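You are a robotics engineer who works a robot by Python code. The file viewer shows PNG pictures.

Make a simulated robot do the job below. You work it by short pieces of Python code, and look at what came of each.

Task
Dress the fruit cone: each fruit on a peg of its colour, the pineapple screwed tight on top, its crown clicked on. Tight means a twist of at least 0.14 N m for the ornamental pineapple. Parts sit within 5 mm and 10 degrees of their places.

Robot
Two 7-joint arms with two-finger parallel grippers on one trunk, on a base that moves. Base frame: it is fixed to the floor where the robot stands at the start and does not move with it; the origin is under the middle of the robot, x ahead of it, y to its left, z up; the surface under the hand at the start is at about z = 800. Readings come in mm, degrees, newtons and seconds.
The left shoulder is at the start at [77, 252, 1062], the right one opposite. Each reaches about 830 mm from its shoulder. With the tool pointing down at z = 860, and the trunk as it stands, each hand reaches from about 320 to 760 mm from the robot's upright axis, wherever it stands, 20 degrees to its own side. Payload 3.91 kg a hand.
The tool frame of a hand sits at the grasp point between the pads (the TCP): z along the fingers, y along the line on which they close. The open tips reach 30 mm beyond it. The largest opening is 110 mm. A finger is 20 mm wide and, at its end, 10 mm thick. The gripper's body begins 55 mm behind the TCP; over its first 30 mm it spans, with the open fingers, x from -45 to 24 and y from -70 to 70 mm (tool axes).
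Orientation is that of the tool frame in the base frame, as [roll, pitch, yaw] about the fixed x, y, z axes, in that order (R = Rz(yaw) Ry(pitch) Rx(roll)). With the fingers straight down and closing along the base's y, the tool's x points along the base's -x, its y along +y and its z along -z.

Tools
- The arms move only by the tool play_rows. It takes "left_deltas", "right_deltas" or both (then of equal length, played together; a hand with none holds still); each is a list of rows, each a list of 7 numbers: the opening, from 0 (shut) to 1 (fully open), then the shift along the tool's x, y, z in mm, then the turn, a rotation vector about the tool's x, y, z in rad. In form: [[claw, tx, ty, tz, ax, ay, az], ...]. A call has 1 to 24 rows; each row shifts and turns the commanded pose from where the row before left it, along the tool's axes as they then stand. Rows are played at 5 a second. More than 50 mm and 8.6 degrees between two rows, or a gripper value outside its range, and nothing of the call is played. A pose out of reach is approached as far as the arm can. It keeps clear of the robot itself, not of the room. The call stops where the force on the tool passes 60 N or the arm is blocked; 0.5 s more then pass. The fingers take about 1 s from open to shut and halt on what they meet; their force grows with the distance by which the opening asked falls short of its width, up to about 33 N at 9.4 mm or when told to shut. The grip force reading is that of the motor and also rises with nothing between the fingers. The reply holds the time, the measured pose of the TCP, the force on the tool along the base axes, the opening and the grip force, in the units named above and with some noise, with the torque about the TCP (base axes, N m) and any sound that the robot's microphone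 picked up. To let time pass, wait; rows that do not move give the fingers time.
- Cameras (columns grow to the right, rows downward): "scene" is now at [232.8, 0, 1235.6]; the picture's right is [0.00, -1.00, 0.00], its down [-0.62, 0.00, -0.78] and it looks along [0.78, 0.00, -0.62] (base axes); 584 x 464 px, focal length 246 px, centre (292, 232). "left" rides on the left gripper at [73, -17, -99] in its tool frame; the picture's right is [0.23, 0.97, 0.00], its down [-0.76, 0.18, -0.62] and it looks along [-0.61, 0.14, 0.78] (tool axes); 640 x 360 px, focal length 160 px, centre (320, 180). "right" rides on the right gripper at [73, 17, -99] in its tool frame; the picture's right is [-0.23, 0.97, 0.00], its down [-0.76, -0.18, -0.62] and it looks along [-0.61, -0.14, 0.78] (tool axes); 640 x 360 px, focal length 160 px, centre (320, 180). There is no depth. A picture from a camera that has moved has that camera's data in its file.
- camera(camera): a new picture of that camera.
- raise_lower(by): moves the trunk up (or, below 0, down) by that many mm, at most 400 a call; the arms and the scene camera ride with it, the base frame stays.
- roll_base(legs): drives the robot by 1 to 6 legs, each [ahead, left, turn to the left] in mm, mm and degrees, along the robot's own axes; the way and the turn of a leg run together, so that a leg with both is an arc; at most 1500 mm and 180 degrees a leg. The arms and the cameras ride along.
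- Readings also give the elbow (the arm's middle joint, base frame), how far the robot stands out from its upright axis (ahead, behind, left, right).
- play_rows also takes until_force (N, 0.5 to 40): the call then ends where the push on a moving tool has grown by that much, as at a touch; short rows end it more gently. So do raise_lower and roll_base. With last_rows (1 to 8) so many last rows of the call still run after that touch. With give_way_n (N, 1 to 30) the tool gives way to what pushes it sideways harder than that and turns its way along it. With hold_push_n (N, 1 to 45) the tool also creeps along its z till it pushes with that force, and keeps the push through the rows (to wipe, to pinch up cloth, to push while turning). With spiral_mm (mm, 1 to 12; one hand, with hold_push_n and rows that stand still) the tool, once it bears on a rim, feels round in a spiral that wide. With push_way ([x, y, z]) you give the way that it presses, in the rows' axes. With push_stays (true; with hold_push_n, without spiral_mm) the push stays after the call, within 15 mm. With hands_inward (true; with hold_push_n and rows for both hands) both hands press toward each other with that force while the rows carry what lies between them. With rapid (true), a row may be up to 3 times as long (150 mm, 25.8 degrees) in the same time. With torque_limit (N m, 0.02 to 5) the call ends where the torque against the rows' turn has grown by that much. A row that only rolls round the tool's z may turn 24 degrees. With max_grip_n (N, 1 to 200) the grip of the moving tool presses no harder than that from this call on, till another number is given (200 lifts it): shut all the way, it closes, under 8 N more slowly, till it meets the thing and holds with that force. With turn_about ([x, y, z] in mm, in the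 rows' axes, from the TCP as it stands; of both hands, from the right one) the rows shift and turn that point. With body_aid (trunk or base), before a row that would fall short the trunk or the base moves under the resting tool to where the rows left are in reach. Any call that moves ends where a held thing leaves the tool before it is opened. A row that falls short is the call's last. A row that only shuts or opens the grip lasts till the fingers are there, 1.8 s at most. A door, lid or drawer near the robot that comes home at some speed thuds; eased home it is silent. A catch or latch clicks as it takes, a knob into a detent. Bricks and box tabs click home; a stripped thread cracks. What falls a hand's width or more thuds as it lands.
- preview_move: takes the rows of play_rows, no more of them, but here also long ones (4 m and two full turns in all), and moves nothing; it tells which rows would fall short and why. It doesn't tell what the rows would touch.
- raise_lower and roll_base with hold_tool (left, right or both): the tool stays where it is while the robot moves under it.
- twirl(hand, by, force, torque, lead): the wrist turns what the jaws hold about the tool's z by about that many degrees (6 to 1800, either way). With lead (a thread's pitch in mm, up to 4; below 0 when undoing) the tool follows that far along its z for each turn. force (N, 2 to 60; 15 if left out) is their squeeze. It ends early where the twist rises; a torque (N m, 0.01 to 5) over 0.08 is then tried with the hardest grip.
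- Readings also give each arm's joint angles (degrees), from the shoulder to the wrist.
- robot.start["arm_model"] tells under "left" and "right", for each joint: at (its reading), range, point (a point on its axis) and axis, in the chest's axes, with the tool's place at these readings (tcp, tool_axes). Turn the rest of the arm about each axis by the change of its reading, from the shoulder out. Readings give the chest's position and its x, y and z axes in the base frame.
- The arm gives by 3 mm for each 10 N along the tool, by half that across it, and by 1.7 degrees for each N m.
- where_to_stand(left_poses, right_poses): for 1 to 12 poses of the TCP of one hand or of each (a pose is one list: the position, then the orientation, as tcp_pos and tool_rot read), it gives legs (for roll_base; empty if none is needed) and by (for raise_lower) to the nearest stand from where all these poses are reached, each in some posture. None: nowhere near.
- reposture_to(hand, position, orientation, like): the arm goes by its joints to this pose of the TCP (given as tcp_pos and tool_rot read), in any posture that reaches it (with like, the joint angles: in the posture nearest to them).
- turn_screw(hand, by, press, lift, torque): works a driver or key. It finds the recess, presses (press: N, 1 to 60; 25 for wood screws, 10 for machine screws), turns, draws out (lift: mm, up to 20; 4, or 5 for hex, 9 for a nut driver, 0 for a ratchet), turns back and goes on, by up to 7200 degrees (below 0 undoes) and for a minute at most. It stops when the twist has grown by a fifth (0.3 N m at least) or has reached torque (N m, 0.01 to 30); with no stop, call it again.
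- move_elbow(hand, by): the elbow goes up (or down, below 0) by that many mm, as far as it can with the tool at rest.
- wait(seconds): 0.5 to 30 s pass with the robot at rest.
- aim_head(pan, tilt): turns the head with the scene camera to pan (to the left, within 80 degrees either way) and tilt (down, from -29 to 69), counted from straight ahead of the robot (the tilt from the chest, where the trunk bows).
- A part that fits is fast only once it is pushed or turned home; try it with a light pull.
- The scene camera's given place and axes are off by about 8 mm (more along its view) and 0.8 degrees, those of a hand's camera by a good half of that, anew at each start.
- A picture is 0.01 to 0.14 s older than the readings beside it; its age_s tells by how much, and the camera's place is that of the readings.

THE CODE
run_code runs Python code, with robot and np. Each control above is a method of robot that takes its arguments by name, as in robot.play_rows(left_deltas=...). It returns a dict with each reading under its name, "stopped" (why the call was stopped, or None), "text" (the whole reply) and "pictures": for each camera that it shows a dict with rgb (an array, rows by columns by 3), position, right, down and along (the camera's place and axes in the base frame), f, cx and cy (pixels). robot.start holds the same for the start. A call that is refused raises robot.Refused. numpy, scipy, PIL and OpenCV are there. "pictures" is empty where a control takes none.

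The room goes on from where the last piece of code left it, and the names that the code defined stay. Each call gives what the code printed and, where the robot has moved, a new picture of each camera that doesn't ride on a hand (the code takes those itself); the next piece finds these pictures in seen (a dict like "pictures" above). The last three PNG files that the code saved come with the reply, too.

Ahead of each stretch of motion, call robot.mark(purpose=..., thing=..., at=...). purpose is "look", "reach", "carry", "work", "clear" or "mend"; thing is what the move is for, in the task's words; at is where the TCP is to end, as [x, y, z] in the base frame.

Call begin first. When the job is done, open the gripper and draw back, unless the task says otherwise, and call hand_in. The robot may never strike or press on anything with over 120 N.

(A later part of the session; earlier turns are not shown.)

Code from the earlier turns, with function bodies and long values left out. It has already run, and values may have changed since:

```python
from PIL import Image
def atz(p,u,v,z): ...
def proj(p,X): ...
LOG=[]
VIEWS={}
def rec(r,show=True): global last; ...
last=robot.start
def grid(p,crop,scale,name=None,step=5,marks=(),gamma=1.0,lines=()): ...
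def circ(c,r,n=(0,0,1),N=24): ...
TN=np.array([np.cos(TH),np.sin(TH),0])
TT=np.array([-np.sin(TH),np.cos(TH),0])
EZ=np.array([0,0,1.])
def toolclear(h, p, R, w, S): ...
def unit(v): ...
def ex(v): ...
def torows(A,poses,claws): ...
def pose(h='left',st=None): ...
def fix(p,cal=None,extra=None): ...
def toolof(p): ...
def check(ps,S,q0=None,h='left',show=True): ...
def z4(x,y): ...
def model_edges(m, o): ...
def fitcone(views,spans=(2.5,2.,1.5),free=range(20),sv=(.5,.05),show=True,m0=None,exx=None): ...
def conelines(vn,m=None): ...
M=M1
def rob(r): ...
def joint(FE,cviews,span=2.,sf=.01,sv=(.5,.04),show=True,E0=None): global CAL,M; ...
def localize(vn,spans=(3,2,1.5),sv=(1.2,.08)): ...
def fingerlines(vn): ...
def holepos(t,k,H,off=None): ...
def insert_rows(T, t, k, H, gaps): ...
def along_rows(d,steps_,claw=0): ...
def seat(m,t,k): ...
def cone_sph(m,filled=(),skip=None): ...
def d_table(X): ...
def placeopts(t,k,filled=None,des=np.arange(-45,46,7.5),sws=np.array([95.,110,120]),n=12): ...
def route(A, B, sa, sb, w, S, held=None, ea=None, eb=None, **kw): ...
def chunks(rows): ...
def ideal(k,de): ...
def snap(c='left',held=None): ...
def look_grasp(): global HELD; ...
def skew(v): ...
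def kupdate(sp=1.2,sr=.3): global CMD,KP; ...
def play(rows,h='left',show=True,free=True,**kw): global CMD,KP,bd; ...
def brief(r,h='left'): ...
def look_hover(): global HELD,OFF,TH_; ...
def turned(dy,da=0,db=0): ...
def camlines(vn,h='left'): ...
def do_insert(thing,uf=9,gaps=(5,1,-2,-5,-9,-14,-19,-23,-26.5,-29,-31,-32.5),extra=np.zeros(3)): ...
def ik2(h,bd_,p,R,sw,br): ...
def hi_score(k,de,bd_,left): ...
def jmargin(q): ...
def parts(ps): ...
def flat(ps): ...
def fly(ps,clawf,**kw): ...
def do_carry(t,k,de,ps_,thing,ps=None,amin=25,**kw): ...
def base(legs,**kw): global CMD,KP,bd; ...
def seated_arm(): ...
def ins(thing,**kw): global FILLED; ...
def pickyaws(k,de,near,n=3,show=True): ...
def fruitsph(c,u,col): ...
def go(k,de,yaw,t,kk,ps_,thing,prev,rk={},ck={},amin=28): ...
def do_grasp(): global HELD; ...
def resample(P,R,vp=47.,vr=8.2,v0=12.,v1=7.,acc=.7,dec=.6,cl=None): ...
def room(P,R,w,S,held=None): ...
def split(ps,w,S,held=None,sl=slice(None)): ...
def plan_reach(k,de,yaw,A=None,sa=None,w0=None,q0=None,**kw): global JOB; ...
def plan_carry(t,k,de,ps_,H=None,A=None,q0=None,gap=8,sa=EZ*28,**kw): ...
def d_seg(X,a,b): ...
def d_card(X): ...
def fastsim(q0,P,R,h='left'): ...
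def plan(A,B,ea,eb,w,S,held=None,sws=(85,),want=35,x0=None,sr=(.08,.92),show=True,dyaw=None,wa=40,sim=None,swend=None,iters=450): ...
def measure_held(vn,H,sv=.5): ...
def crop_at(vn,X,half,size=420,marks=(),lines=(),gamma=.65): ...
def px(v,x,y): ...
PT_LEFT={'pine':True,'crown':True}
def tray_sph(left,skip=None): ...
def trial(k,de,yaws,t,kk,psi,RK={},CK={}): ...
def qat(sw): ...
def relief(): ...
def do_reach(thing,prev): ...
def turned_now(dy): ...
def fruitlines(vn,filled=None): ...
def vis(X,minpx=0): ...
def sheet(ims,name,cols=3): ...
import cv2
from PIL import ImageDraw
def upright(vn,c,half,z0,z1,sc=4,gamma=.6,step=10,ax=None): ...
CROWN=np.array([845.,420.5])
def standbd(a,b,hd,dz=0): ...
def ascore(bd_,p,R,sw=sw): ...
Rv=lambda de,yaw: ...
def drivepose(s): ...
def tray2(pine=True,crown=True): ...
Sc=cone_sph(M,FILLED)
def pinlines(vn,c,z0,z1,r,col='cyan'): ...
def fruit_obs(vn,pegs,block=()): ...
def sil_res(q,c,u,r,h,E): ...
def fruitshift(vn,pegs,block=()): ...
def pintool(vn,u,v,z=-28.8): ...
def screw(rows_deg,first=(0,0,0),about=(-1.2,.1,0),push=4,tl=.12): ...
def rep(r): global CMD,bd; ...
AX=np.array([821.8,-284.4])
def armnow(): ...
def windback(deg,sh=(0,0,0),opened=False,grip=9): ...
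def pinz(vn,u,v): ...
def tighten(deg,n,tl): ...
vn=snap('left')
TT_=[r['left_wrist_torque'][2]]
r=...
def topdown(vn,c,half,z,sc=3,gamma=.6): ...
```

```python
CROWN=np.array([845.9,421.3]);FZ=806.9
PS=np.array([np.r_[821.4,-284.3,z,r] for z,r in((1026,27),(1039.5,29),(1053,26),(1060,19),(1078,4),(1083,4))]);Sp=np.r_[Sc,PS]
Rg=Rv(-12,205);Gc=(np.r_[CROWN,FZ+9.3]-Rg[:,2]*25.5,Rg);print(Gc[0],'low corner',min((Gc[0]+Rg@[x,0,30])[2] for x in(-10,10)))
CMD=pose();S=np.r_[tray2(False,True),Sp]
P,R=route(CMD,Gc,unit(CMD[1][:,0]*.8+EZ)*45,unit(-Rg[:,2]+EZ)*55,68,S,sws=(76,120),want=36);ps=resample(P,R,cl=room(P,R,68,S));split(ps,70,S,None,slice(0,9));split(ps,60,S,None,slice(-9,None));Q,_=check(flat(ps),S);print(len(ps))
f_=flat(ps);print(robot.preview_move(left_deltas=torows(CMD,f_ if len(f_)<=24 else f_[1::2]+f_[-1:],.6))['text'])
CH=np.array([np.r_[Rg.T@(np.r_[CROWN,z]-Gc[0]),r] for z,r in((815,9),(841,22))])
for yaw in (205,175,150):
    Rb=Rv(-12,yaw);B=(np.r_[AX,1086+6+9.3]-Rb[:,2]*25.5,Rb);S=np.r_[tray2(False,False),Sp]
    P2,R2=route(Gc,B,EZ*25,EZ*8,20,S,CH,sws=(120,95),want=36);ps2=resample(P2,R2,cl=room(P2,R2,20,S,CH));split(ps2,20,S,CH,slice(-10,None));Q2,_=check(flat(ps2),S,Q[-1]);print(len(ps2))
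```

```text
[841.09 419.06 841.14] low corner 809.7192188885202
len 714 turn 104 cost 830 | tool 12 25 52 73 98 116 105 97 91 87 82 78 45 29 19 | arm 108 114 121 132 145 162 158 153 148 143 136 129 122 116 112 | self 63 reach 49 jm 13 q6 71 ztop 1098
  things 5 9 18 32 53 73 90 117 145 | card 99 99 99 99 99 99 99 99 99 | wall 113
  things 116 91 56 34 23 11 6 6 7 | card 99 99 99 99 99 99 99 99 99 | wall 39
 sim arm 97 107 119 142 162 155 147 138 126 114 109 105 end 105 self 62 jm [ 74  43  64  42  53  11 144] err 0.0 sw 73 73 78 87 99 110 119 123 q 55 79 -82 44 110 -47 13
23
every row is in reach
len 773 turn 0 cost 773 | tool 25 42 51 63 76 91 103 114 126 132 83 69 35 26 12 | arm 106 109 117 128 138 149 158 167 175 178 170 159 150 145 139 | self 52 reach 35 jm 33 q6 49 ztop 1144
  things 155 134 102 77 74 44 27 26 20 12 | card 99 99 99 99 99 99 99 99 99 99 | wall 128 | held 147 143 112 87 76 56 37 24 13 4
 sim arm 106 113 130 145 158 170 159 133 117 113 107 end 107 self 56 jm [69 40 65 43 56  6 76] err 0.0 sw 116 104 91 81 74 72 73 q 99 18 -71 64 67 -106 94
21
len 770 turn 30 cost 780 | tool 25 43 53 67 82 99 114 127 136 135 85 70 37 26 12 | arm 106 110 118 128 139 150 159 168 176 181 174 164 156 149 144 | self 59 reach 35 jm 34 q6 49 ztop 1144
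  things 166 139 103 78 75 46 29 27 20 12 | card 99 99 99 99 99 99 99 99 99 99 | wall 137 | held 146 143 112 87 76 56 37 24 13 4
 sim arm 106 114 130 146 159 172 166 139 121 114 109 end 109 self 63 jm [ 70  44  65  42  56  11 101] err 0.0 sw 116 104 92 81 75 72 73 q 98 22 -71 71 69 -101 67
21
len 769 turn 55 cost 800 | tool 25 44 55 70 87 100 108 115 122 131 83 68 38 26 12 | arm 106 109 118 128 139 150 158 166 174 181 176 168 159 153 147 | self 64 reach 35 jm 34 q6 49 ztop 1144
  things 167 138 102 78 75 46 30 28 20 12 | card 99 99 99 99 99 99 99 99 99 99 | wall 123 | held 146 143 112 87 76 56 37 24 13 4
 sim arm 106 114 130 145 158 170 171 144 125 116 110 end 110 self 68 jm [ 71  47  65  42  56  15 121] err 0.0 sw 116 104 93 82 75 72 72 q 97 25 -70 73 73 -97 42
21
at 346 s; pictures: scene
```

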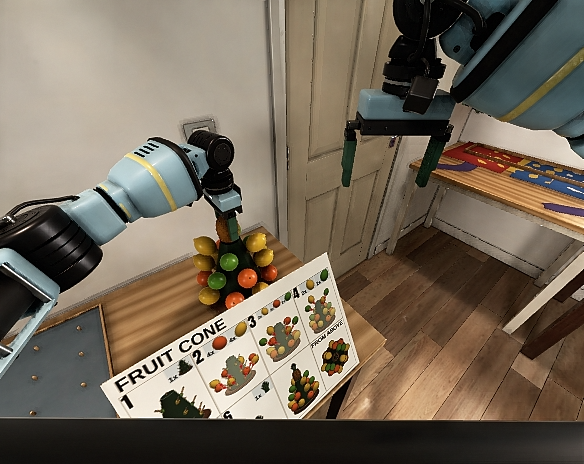

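```python
robot.mark(purpose='clear',thing='pineapple',at=pose()[0].round().tolist())
r=rec(robot.play_rows(left_deltas=[[70/110,0,0,0,0,0,0]],max_grip_n=200),False);rep(r)
KP=np.diag([1.]*3+[np.radians(.2)**2]*3)
Rg=Rv(-12,196);Gc=(np.r_[CROWN,FZ+9.6]-Rg[:,2]*25.5,Rg);S=np.r_[tray2(False,True),Sp]
P,R=route(CMD,Gc,unit(CMD[1][:,0]*.8+EZ)*45,unit(-Rg[:,2]+EZ)*55,68,S,sws=(76,120),want=36);ps=resample(P,R,cl=room(P,R,68,S));split(ps,62,S,None,slice(-9,None));Q,da=check(flat(ps),S);print(len(ps))
A0=CMD[0].copy()
if r['left_opening']>66 and da.min()>50:
    robot.mark(purpose='reach',thing='crown',at=Gc[0].round().tolist())
    ok=fly(ps,lambda p:(70-10*np.clip((np.linalg.norm(p-A0)-120)/150,0,1))/110);print(ok)
    vn=snap('left');print(vn);grid(VIEWS[vn],(250,100,390,220),7,'l.png',10,gamma=.55,lines=pinlines(vn,CROWN,FZ,FZ+14,10.1));
```

```text
t 346.1 p [ 821.47 -284.18 1054.11] [820.7, -283.8, 1054.8] [179.9, 0.2, 100.2] F [0.2, 0.7, 0.3] T [-0.01, -0.02, -0.02] open 69.4 q7 -15.1 | None {'left_mean force': [-0.48, 0.15, -0.12], 'right_mean force': [-0.17, -0.05, 0.22], "left joints allow a turn about the tool's z of": [150.0, -190.0], 'stops so far': 1}
len 716 turn 96 cost 815 | tool 12 26 53 73 101 117 106 97 90 84 78 72 44 29 19 | arm 107 114 121 132 146 163 159 155 150 144 138 131 124 117 113 | self 63 reach 47 jm 13 q6 70 ztop 1098
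  things 118 91 56 34 23 12 7 7 8 | card 99 99 99 99 99 99 99 99 99 | wall 47
 sim arm 97 107 119 143 163 156 149 139 127 116 110 106 end 106 self 62 jm [ 74  43  64  41  49  11 151] err 0.0 sw 73 73 78 87 99 111 120 124 q 55 79 -83 43 114 -46 1
23
t 351.2 p [840.8 420.5 843.2] e 0.0 0.7 1.8 | 0.04 0.22 -0.11 F [0.5, -0.4, -0.1] open 60.1 sw 124 q 57 79 -85 43 115 -46 0 |  
True
L102
at 351 s; pictures: scene, l.png
```

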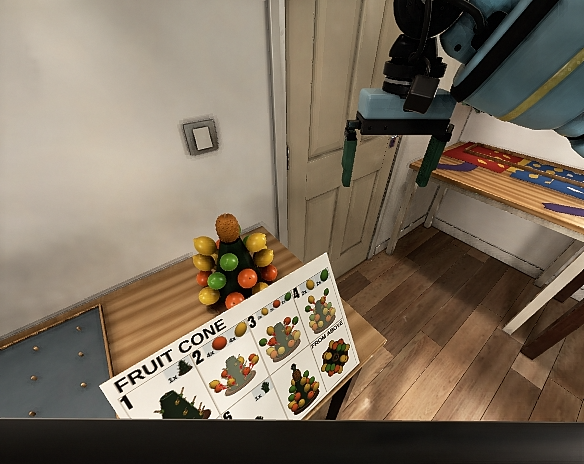

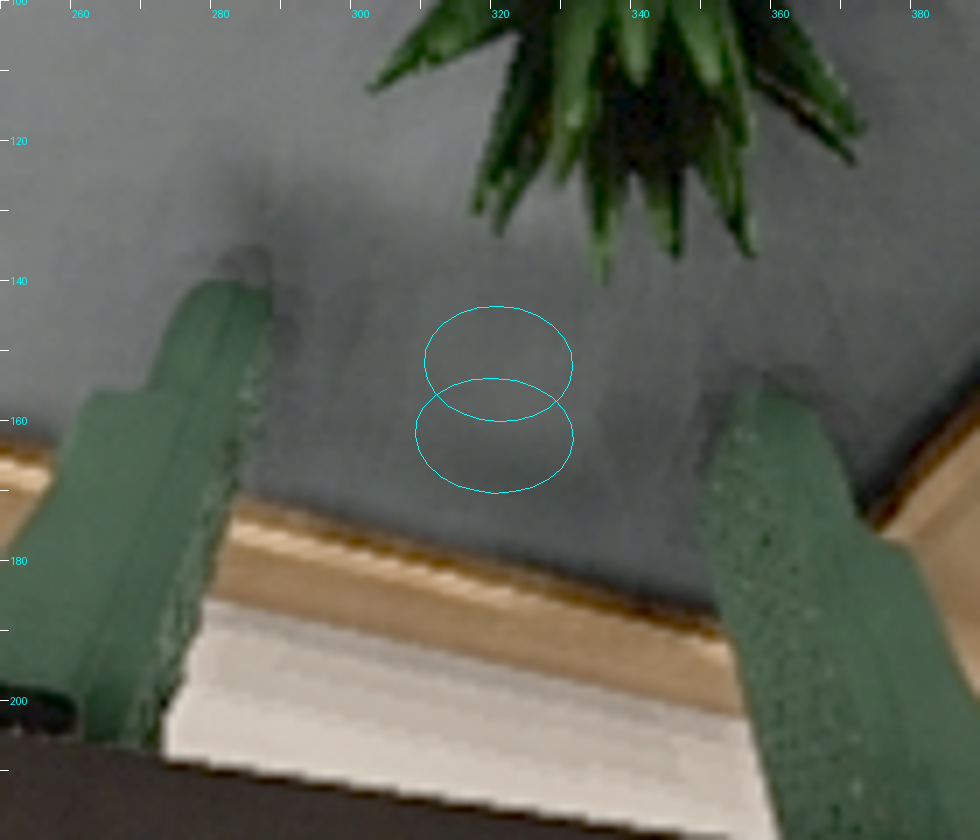

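```python
grid(VIEWS['L102'],(120,0,520,260),3,'l.png',20,gamma=.55);
sheet([topdown(v,CROWN,110,806.9,2.5) for v in ('L83','L84','L102','L75')],'a.png',2)
print(LOG[-1].keys()-LOG[0].keys());print(r['text'][-300:])
```

```text
{'stops so far', "left joints allow a turn about the tool's z of"}
k travel left (down, up): [-497.0, 17.0]
robot x, y, heading: [209.4, -155.7, -27.7]
stands out: [662.0, 280.0, 409.0, 452.0]
chest position: [207.0, -153.6, 1247.0]
chest axes: [[0.8669, -0.4574, -0.1982], [0.4667, 0.8844, 0.0], [0.1753, -0.0925, 0.9802]]
head pan, tilt: [0.1, 38.7]
stops so far: 1
at 351 s; pictures: l.png, a.png
```

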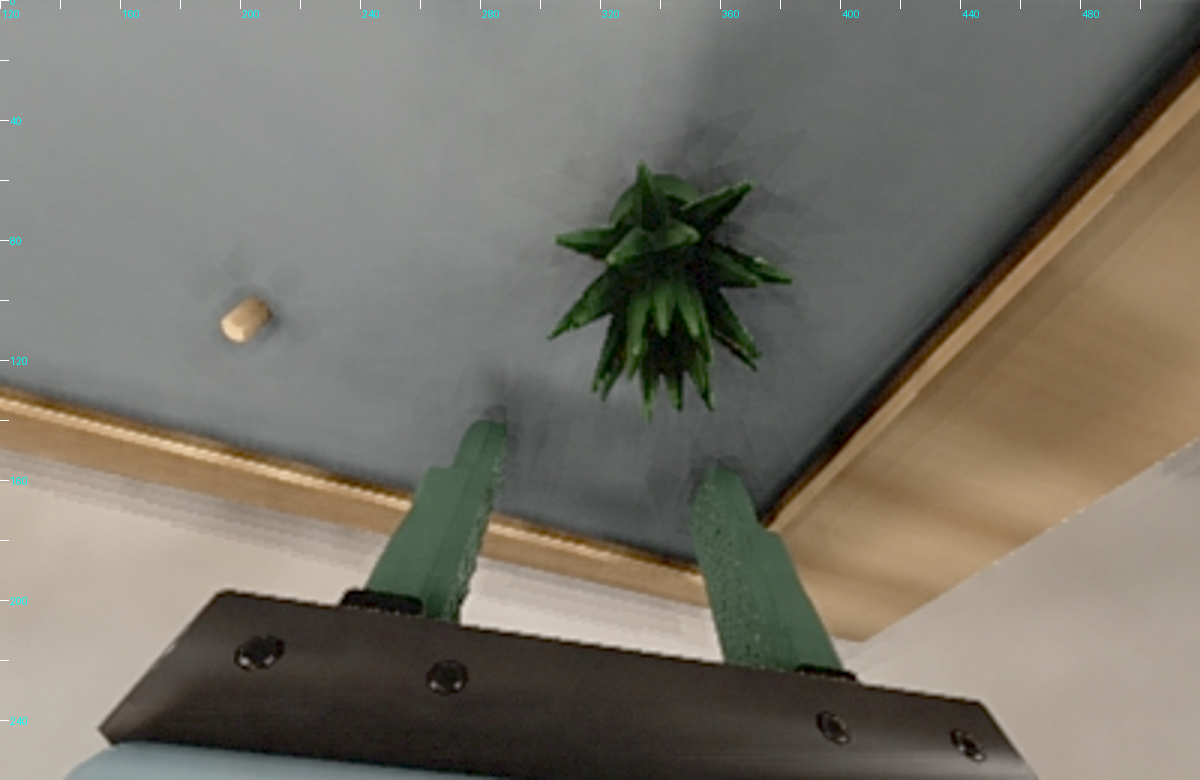

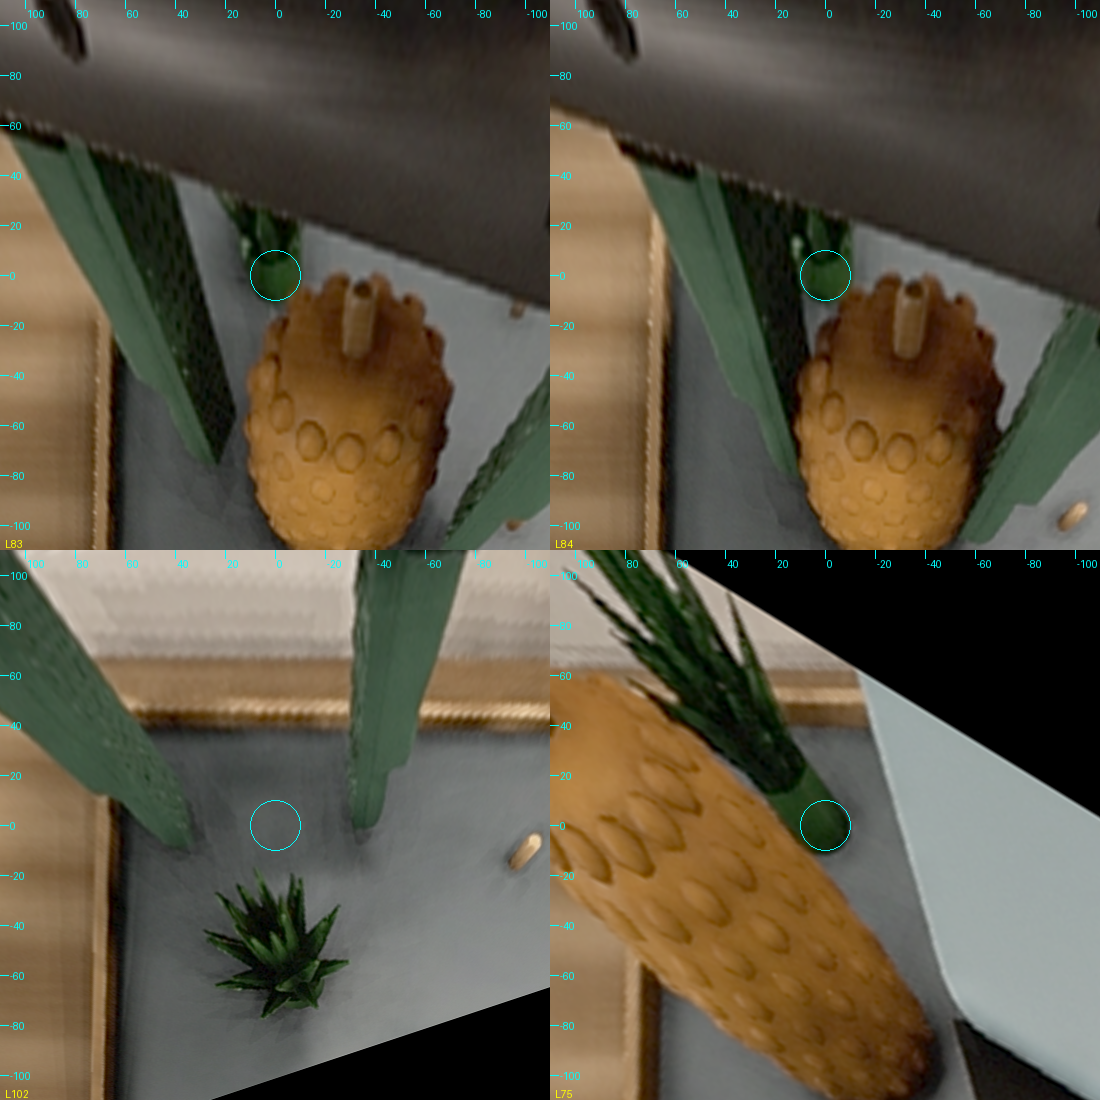

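```python
q=fix(VIEWS['L102']);print(q['position'],proj(q,np.r_[q['position'][:2],FZ]))
for uv,z in (((338.5,58),FZ),((341,113),862),((343,90),843)): print(uv,atz(q,*uv,z).round(1))
c0=atz(q,338.5,58,FZ);c0=c0+unit(np.r_[atz(q,338.5,70,FZ)-c0])*10.1;print(c0)
def crownlines(vn,c,z0=FZ,u=EZ):
    q=fix(VIEWS[vn]);b=np.r_[c[:2],z0];return [(proj(q,circ(b+u*h,r,u,36)),col) for h,r,col in((0,10.1,'cyan'),(14,10.1,'cyan'),(36,20.5,'red'),(47,14,'yellow'),(56,5.5,'white'))]
grid(VIEWS['L102'],(290,40,400,150),9,'l.png',10,gamma=.45,lines=crownlines('L102',c0));
print([ (s['time'],s['left_contact_force']) for s in LOG[-3:]]);print(set(k for s in LOG for k in s)-set(LOG[0]))
```

```text
[756.43 376.96 924.6 ] [330.76 -11.16]
(338.5, 58) [776.9 394.9 806.9]
(341, 113) [781.9 397.5 862. ]
(343, 90) [779.9 398.1 843. ]
[785.26 400.53 806.9 ]
[(345.5, [-0.1, 1.4, -0.3]), (346.1, [0.2, 0.7, 0.3]), (351.2, [0.5, -0.4, -0.1])]
{'stopped in row 10 (left hand)', 'stopped in row 19 (left hand)', 'right_mean force', 'stopped in row 11 (left hand)', 'stops so far', 'stopped in row 5 (left hand)', 'left_mean force', 'stopped in row 8 (left hand)', 'stopped in leg 1', 'stopped in row 12 (left hand)', "left joints allow a turn about the tool's z of"}
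at 351 s; pictures: l.png
```

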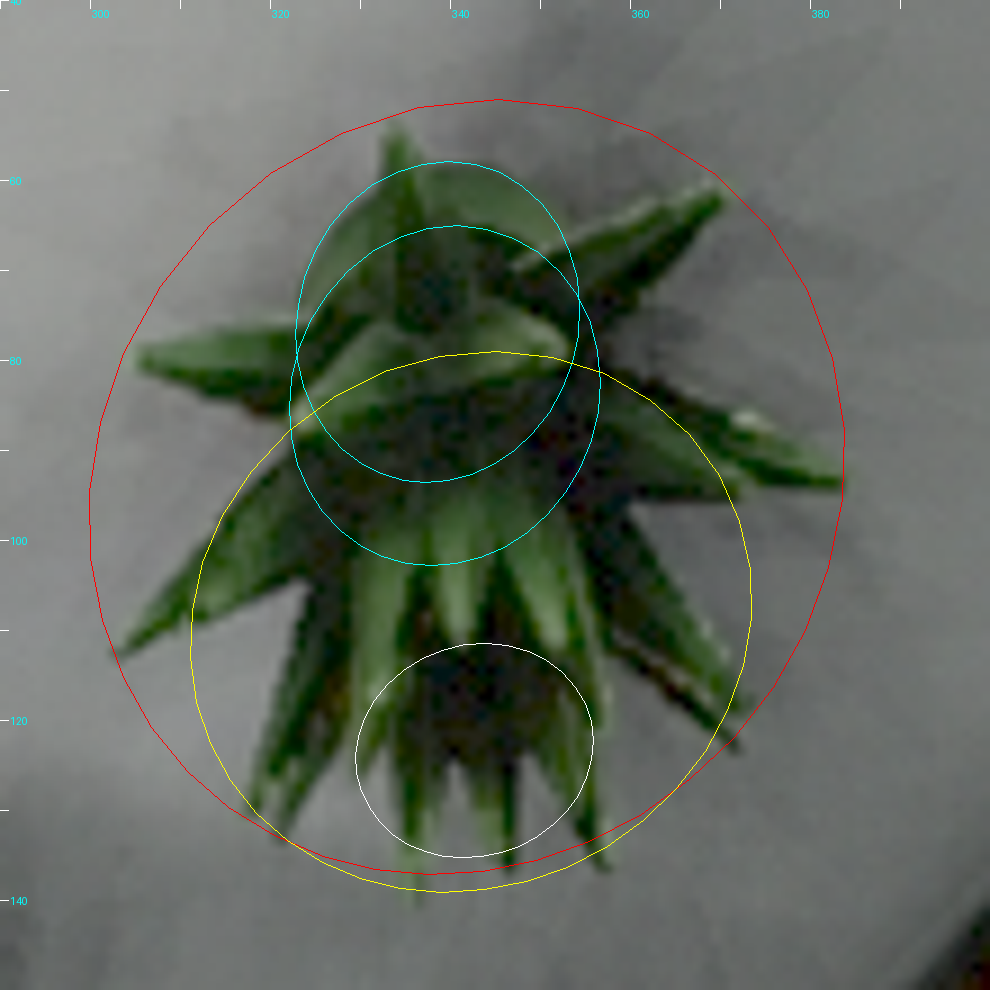

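```python
CROWN=np.array([785.3,400.5]);Gc=(np.r_[CROWN,FZ+9.0]-Rg[:,2]*25.5,Rg);dv=Gc[0]-CMD[0];dy=Rg[:,1]*(dv@Rg[:,1]);dz=EZ*dv[2];dx=dv-dy-dz
poses=[(CMD[0]+dx*a+dy*b+dz*c,Rg) for a,b,c in((.17,.6,0),(.47,1,0),(.77,1,.2),(.94,1,.7),(1,1,1))]
print(dv,toolclear('left',np.array([p for p,_ in poses]),np.array([Rg]*5),60,tray2(False,True)).round()[:,0])
robot.mark(purpose='reach',thing='crown',at=Gc[0].round().tolist())
r=play(torows(CMD,poses,60/110))
vn=snap('left');print(vn);grid(VIEWS[vn],(260,110,380,220),8,'l.png',10,gamma=.5,lines=crownlines(vn,CROWN)[:2]);print('low corner',min((pose()[0]+pose()[1]@[x,0,30])[2] for x in(-10,10)))
```

```text
[-60.63 -21.29  -2.03] [24. 12.  7.  7.  7.]
t 352.6 p [779.6 397.9 840.5] e -0.6 -1.2 -0.4 | 0.06 0.14 -0.1 F [0.3, 0.3, -0.8] open 60.1 sw 132 q 53 91 -88 70 107 -36 17 |  
L103
low corner 809.069499346678
at 353 s; pictures: scene, l.png
```

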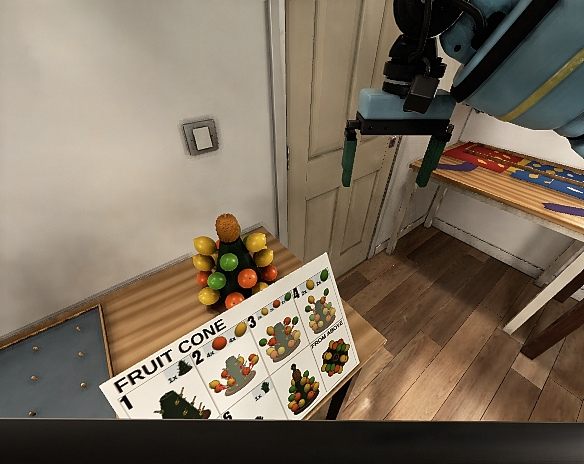

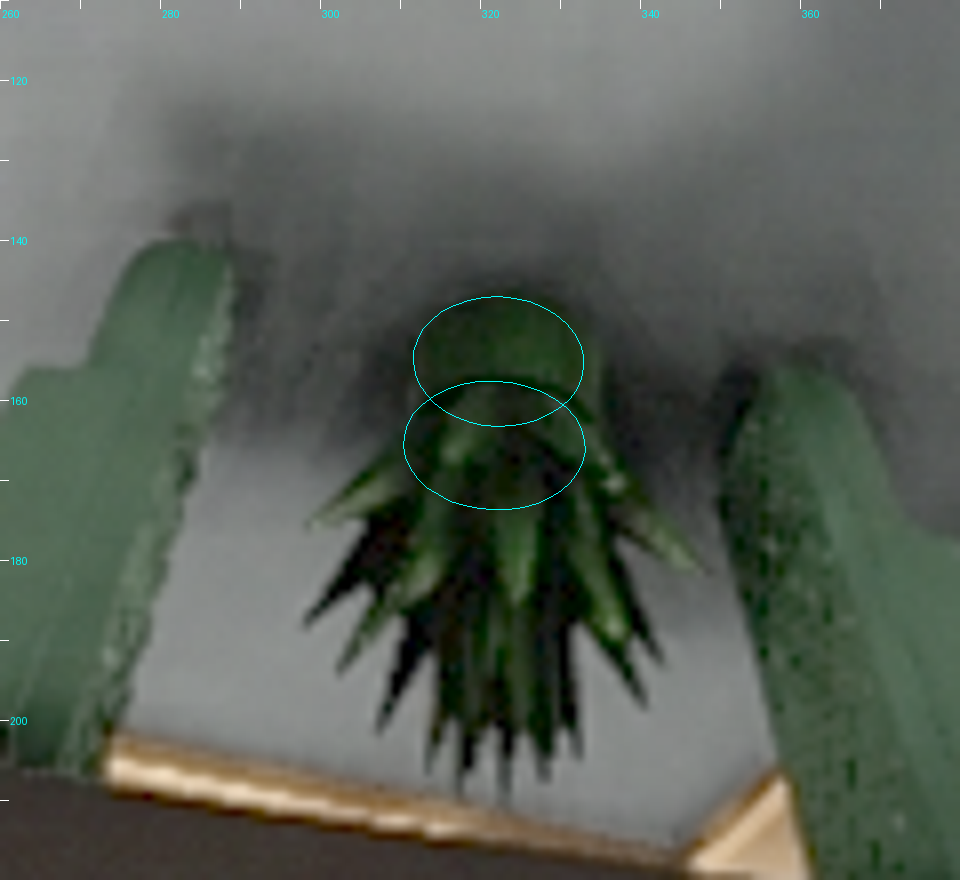

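```python
def greenview(vn,crop,sc,lines=(),name=None):
    p=dict(VIEWS[vn]);f=p['rgb'].astype(float);g=(f[...,1]-.5*f[...,0]-.5*f[...,2])/(f.sum(-1)/3+12);l=np.log(f.mean(-1)+4)
    p['rgb']=np.stack([np.clip((l-2.4)*110,0,255),np.clip(g*450,0,255),np.clip((l-2.4)*110,0,255)],-1).astype(np.uint8);return grid(p,crop,sc,name,5,lines=lines)
c1=CROWN+Rg[:2,1]*1.4
sheet([greenview('L103',(302,138,342,178),14,crownlines('L103',c1)[:2]),grid(VIEWS['L103'],(302,138,342,178),14,None,5,gamma=.35,lines=crownlines('L103',c1)[:2])],'a.png',2)
grid(VIEWS['L103'],(285,140,360,220),10,'l.png',10,gamma=.5,lines=crownlines('L103',c1));
t,R=toolof(VIEWS['L103']);print(R.T@(np.r_[c1,FZ+9]-t))
```

```text
[-1.31  2.42 25.37]
at 353 s; pictures: a.png, l.png
```

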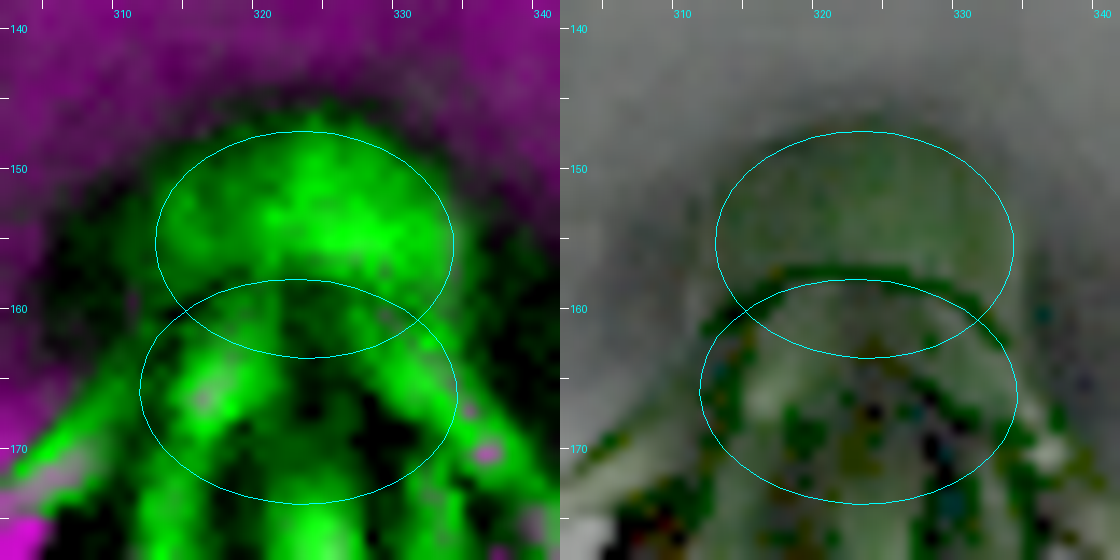

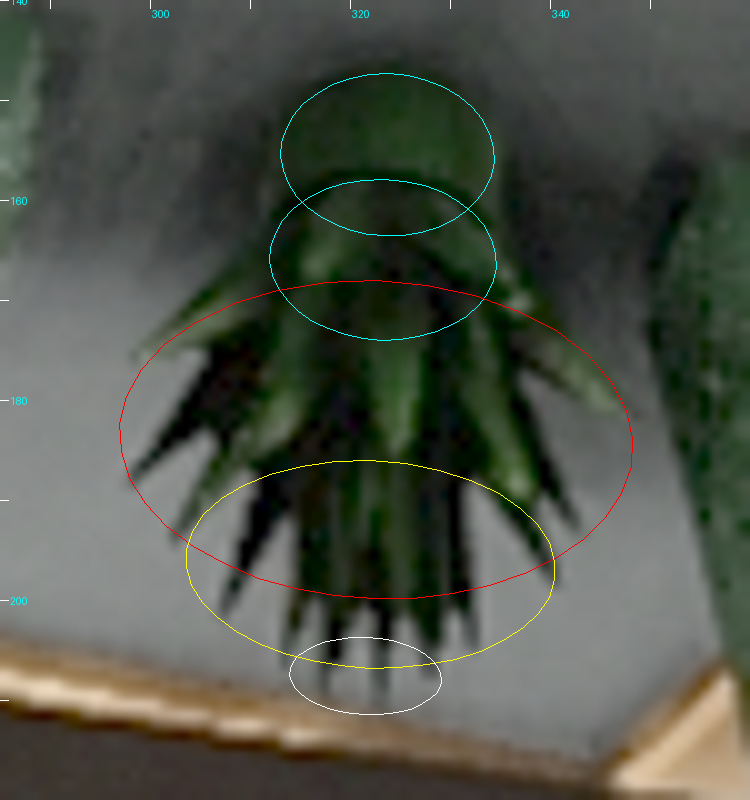

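```python
r=play([[50/110,-.3,1.7,0,0,0,0],[42/110,0,0,0,0,0,0],[34/110,0,0,0,0,0,0],[26/110,0,0,0,0,0,0],[0,0,0,0,0,0,0]]);print(r['left_opening'],r['left_grip_force'],r['left_contact_force'],r['left_wrist_torque'])
vn=snap('left');print(vn);c1=c1+Rg[:2,0]*.5
grid(VIEWS[vn],(280,135,360,220),10,'l.png',10,gamma=.45,lines=crownlines(vn,c1));t,R=toolof(VIEWS[vn]);print(R.T@(np.r_[c1,FZ+9]-t))
```

```text
t 354.2 p [779.4 400.  840.3] e -0.3 -0.4 -0.5 | 0.11 0.15 -0.22 F [0.6, -0.2, 0.3] open 35.8 sw 132 q 52 91 -88 69 108 -36 16 |  {'left_mean force': [-0.14, 0.06, 0.25]}
35.8 31.6 [0.6, -0.2, 0.3] [0.01, -0.02, 0.01]
L104
[-0.42  0.35 24.97]
at 354 s; pictures: scene, l.png
```

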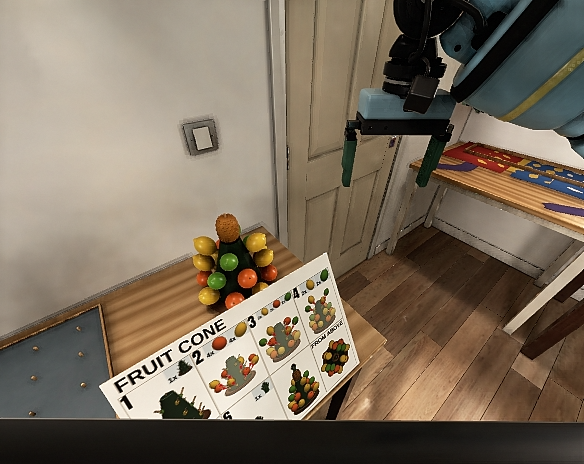

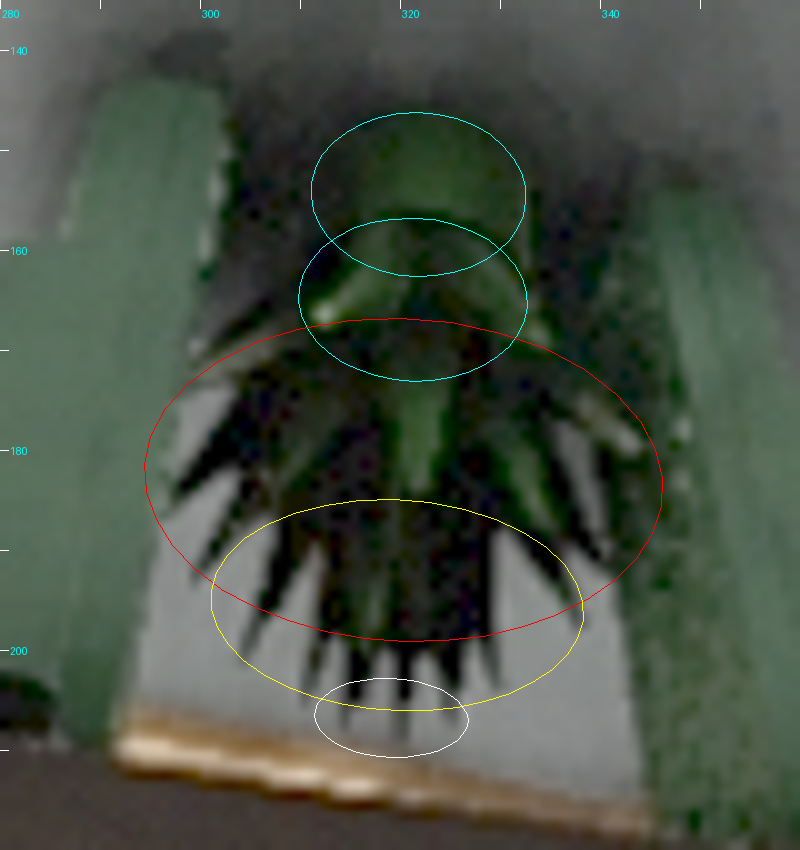

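```python
CB=R.T@(np.r_[c1,FZ]-t);CU=R.T@EZ;print(CB,CU);PT_LEFT['crown']=False
PIN=np.array([821.4,-284.3,1086.])
def crownPose(yaw,gap,cb=None,cu=None):
    cb=CB if cb is None else cb;cu=CU if cu is None else cu
    R=Rv(-12,yaw);ax=np.cross(R@cu,EZ);R=ex(ax)@R;return PIN+EZ*gap-R@cb,R
CH=np.array([np.r_[CB+CU*9,9],np.r_[CB+CU*34,22]]);B=crownPose(160,8);S=np.r_[tray2(False,False),Sp]
P,R=route(CMD,B,EZ*25,EZ*8,38,S,CH,sws=(125,95),want=36);ps=resample(P,R,cl=room(P,R,38,S,CH));split(ps,38,S,CH,slice(-10,None));Q,da=check(flat(ps),S);print(len(ps))
pv=robot.preview_move(left_deltas=torows(CMD,flat(ps),0))['text'];print(pv)
if 'every row' in pv and da.min()>50:
    robot.mark(purpose='carry',thing='crown',at=crownPose(160,-11)[0].round().tolist())
    ok=fly(ps,lambda p:0);print(ok,last['left_opening'])
    vn=snap('left');vs=snap('scene');print(vn,vs);t,R=toolof(VIEWS[vn]);b=t+R@CB
    grid(VIEWS[vn],(260,90,380,220),7,'l.png',10,gamma=.55,lines=crownlines(vn,b,b[2],R@CU)+pinlines(vn,PIN,1075,1086,3,'magenta'));print(b-PIN)
```

```text
[ 1.42  0.33 33.77] [-0.21  0.   -0.98]
len 753 turn 35 cost 767 | tool 26 48 63 83 102 124 143 148 149 122 80 59 31 28 15 | arm 168 170 174 179 184 189 192 196 190 183 175 167 158 151 145 | self 60 reach 89 jm 26 q6 41 ztop 1145
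  things 172 139 103 79 71 42 28 30 26 19 | card 99 99 99 99 99 99 99 99 99 99 | wall 151 | held 170 153 120 95 81 59 41 27 16 7
 sim arm 167 173 182 190 195 181 153 124 110 104 end 102 self 65 jm [ 73  45  59  34  57  10 113] err 0.0 sw 128 114 97 81 71 68 68 q 95 23 -65 72 67 -102 51
20
every row is in reach
t 358.6 p [ 815.6 -282.  1128. ] e -0.5 0.8 0.7 | 0.29 -0.17 0.29 F [0.2, -0.2, 0.1] open 35.8 sw 68 q 95 23 -66 72 67 -102 52 |  
True 35.8
L105 S106
[-0.58  0.81  8.69]
at 359 s; pictures: scene, l.png
```

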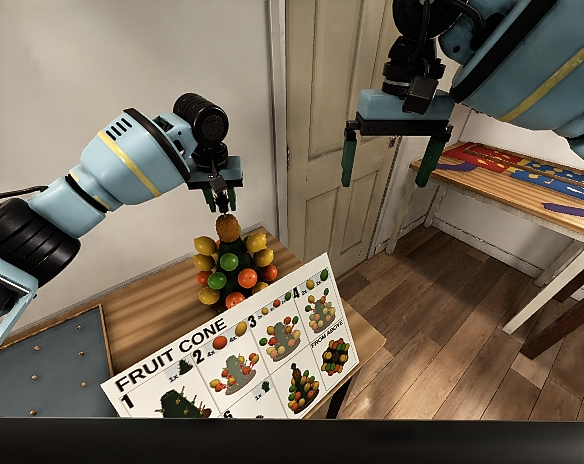

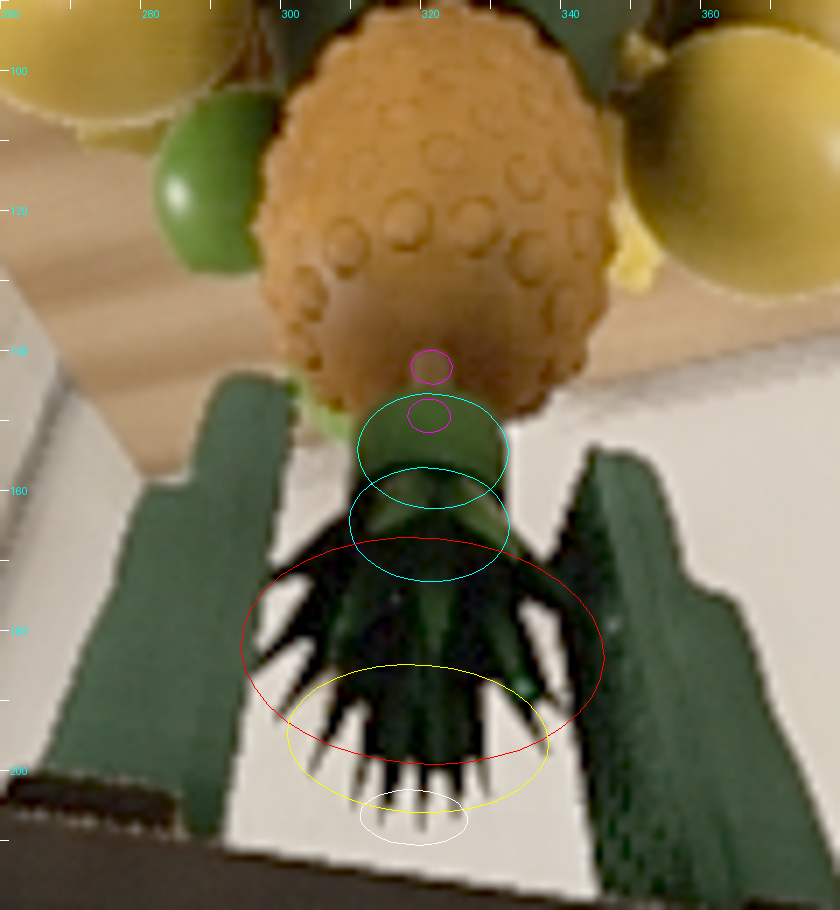

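```python
L_=crownlines('L105',b,b[2],R@CU)[:2]+pinlines('L105',PIN,1075,1086,3,'magenta')
sheet([grid(VIEWS['L105'],(304,132,340,168),18,None,2,gamma=.55),grid(VIEWS['L105'],(304,132,340,168),18,None,2,gamma=.55,lines=L_)],'a.png',2)
sheet([upright('S106',PIN,30,1055,1135,8,.7),upright('L105',PIN,30,1055,1135,8,.55)],'b.png',2)
```

```text
at 359 s; pictures: a.png, b.png
```

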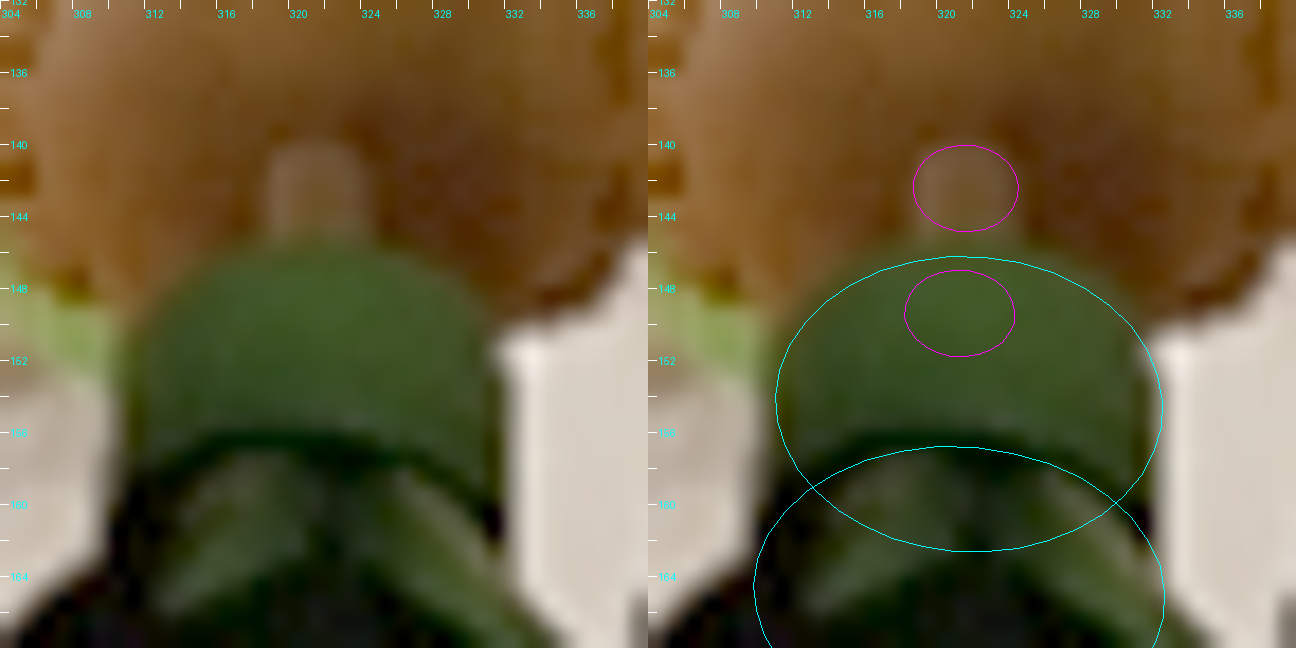

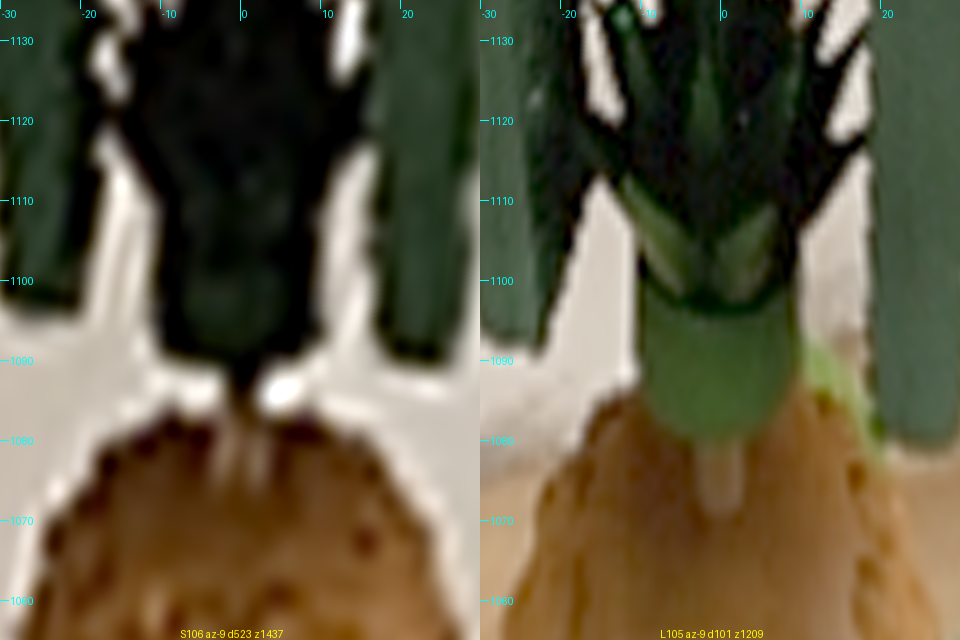

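```python
e=np.r_[(pose()[0]-CMD[0])[:2]*.55,0]+np.r_[(toolof(VIEWS['L105'])[0]-pose()[0])[:2],0];print(e,pose()[0]-CMD[0],CMD[0]-crownPose(160,8)[0])
poses=[(crownPose(160,g)[0]-e,crownPose(160,g)[1]) for g in (5,2,0,-2,-4,-6,-8,-10,-11.5,-13,-14.5)]
robot.mark(purpose='work',thing='crown',at=crownPose(160,-11)[0].round().tolist())
def crownrep(r):
    p,R=pose();print(' bottom vs pin top',(p+R@CB-PIN).round(1),{k:v for k,v in r.items() if k not in LOG[0] and k not in('text','pictures','stopped') and 'allow' not in k},r['left_wrist_torque'])
r=play(torows(CMD,poses,0),until_force=8);crownrep(r)
vn=snap('left');print(vn);t,R=toolof(VIEWS[vn]);b=t+R@CB
grid(VIEWS[vn],(270,110,370,220),8,'l.png',10,gamma=.55,lines=crownlines(vn,b,b[2],R@CU)+pinlines(vn,PIN,1075,1086,3,'magenta'));
```

```text
[-0.39  0.13  0.  ] [-0.33  0.58  0.46] [-0.15  0.24  0.23]
t 361.3 p [ 815.7 -282.5 1110. ] e 0.0 0.0 0.0 | -0.04 -0.2 0.34 F [-3.1, 2.9, 0.1] open 35.8 sw 68 q 93 23 -66 73 66 -100 52 | stopped in row 11 (left hand): the force on the tool changed by as much as  {'heard': 'snap'}
 bottom vs pin top [-0.3  0.3 -9.3] {'heard': 'snap', 'stops so far': 1, 'stopped in row 11 (left hand)': "the force on the tool changed by as much as was asked; the commanded pose now lies on the row's line, as far along as the tool got"} [-0.02, 0.03, 0.03]
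L107
at 361 s; pictures: scene, l.png
```

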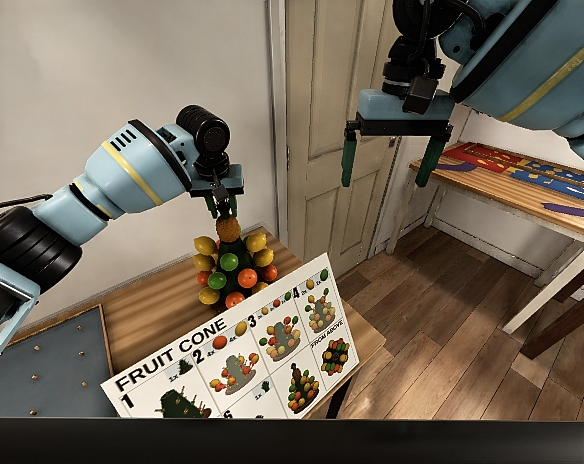

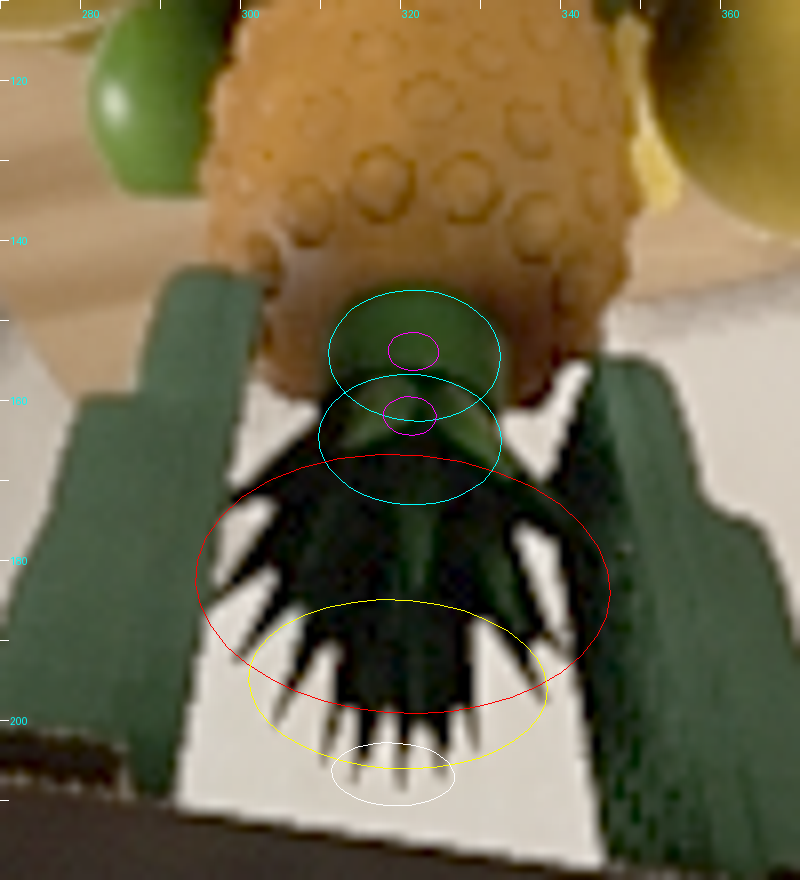

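```python
robot.mark(purpose='work',thing='crown',at=CMD[0].round().tolist())
v=CMD[1].T@EZ
r=play([[0,*map(float,v*.6),0,0,0]]*7,until_force=2.5);crownrep(r)
vn=snap('left');print(vn)
sheet([grid(VIEWS[v_],(295,120,350,175),10,None,5,gamma=.55) for v_ in ('L107',vn)],'a.png',2)
```

```text
t 362.2 p [ 815.5 -282.4 1109.4] e 0.0 0.0 0.0 | -0.01 -0.15 0.34 F [-3.1, 2.4, 0.0] open 35.8 sw 68 q 93 23 -66 73 66 -100 52 | stopped in row 2 (left hand): the force on the tool changed by as much as w 
 bottom vs pin top [-0.5  0.4 -9.9] {'stops so far': 1, 'stopped in row 2 (left hand)': "the force on the tool changed by as much as was asked; the commanded pose now lies on the row's line, as far along as the tool got"} [-0.05, 0.05, 0.05]
L108
at 362 s; pictures: scene, a.png
```

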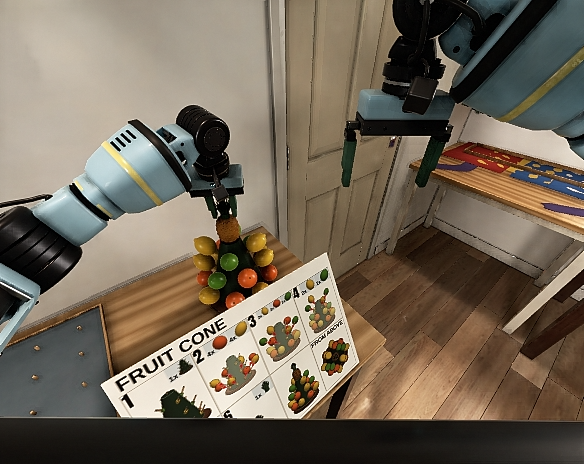

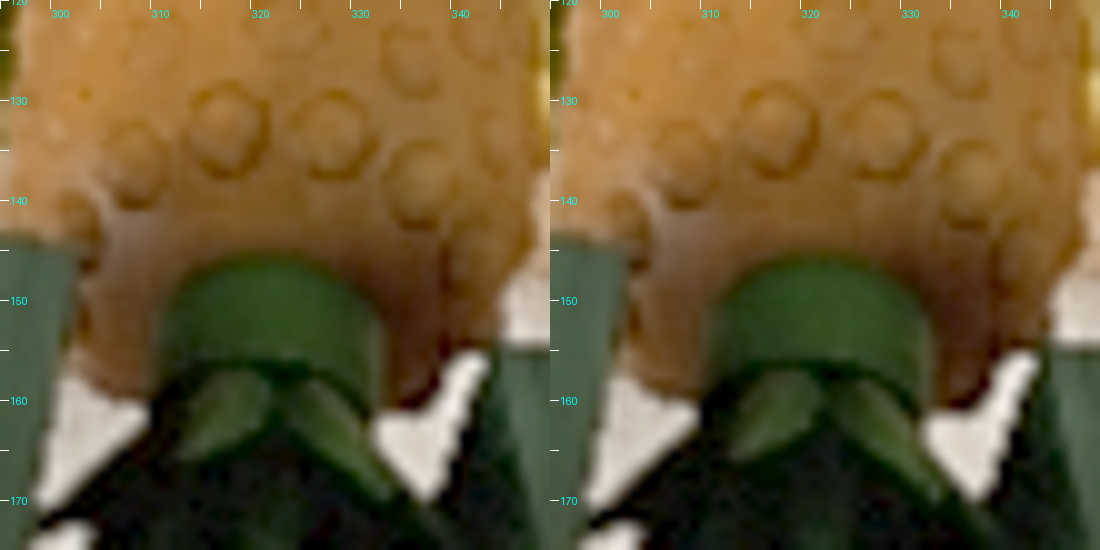

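```python
Sf=np.r_[Sp,[np.r_[PIN[:2],1084,11],np.r_[PIN[:2],1110,23]]]
E=(np.array([705.,-195,1165]),Rv(-18,150))
P,R=route(CMD,E,unit(CMD[1][:,0]+EZ*.8)*30,unit(np.array([.8,-.6,-.1]))*3,62,Sf,sws=(68,75),want=30);ps=resample(P,R,cl=room(P,R,62,Sf));split(ps,62,Sf);Q,da=check(flat(ps),Sf);print(len(ps))
print(robot.preview_move(left_deltas=torows(CMD,flat(ps),.6))['text'])
```

```text
len 123 turn 11 cost 135 | tool 12 20 27 30 33 36 42 48 55 61 66 70 76 86 104 | arm 102 104 106 107 108 109 111 112 114 116 117 119 120 123 126 | self 69 reach 115 jm 6 q6 103 ztop 1164
  things 8 13 22 37 65 86 99 107 | card 99 99 99 99 99 99 99 99 | wall 189
 sim arm 100 105 118 126 end 128 self 68 jm [ 76  47  81  29  88   6 109] err 0.0 sw 68 68 68 q 91 41 -59 114 75 -108 63
8
every row is in reach
at 362 s; pictures: scene
```

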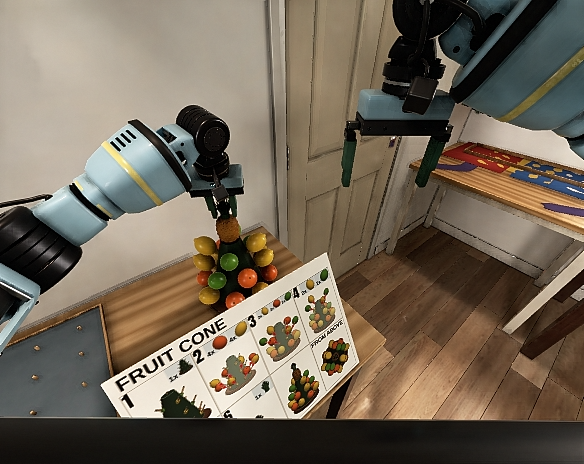

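```python
robot.mark(purpose='clear',thing='crown',at=E[0].round().tolist())
f_=flat(ps);rows=[[62/110,0,0,0,0,0,0]]+torows(CMD,f_,[min(1,(62+6*i)/110) for i in range(len(f_))])
r=play(rows);print({k:v for k,v in r.items() if k=='heard'})
vn=snap('left');vs=snap('scene');print(vn,vs)
grid(VIEWS[vn],(200,40,440,240),4.5,'l.png',20,gamma=.65);
crop_at(vs,np.r_[M['c'],985],62,1000,gamma=.7).save('a.png')
```

```text
t 364.6 p [ 706.1 -195.1 1165.1] e 1.1 -0.1 0.1 | 0.06 0.01 0.37 F [0.6, 0.7, 1.0] open 103.6 sw 74 q 96 43 -66 114 78 -104 64 |  
{}
L109 S110
at 365 s; pictures: scene, l.png, a.png
```

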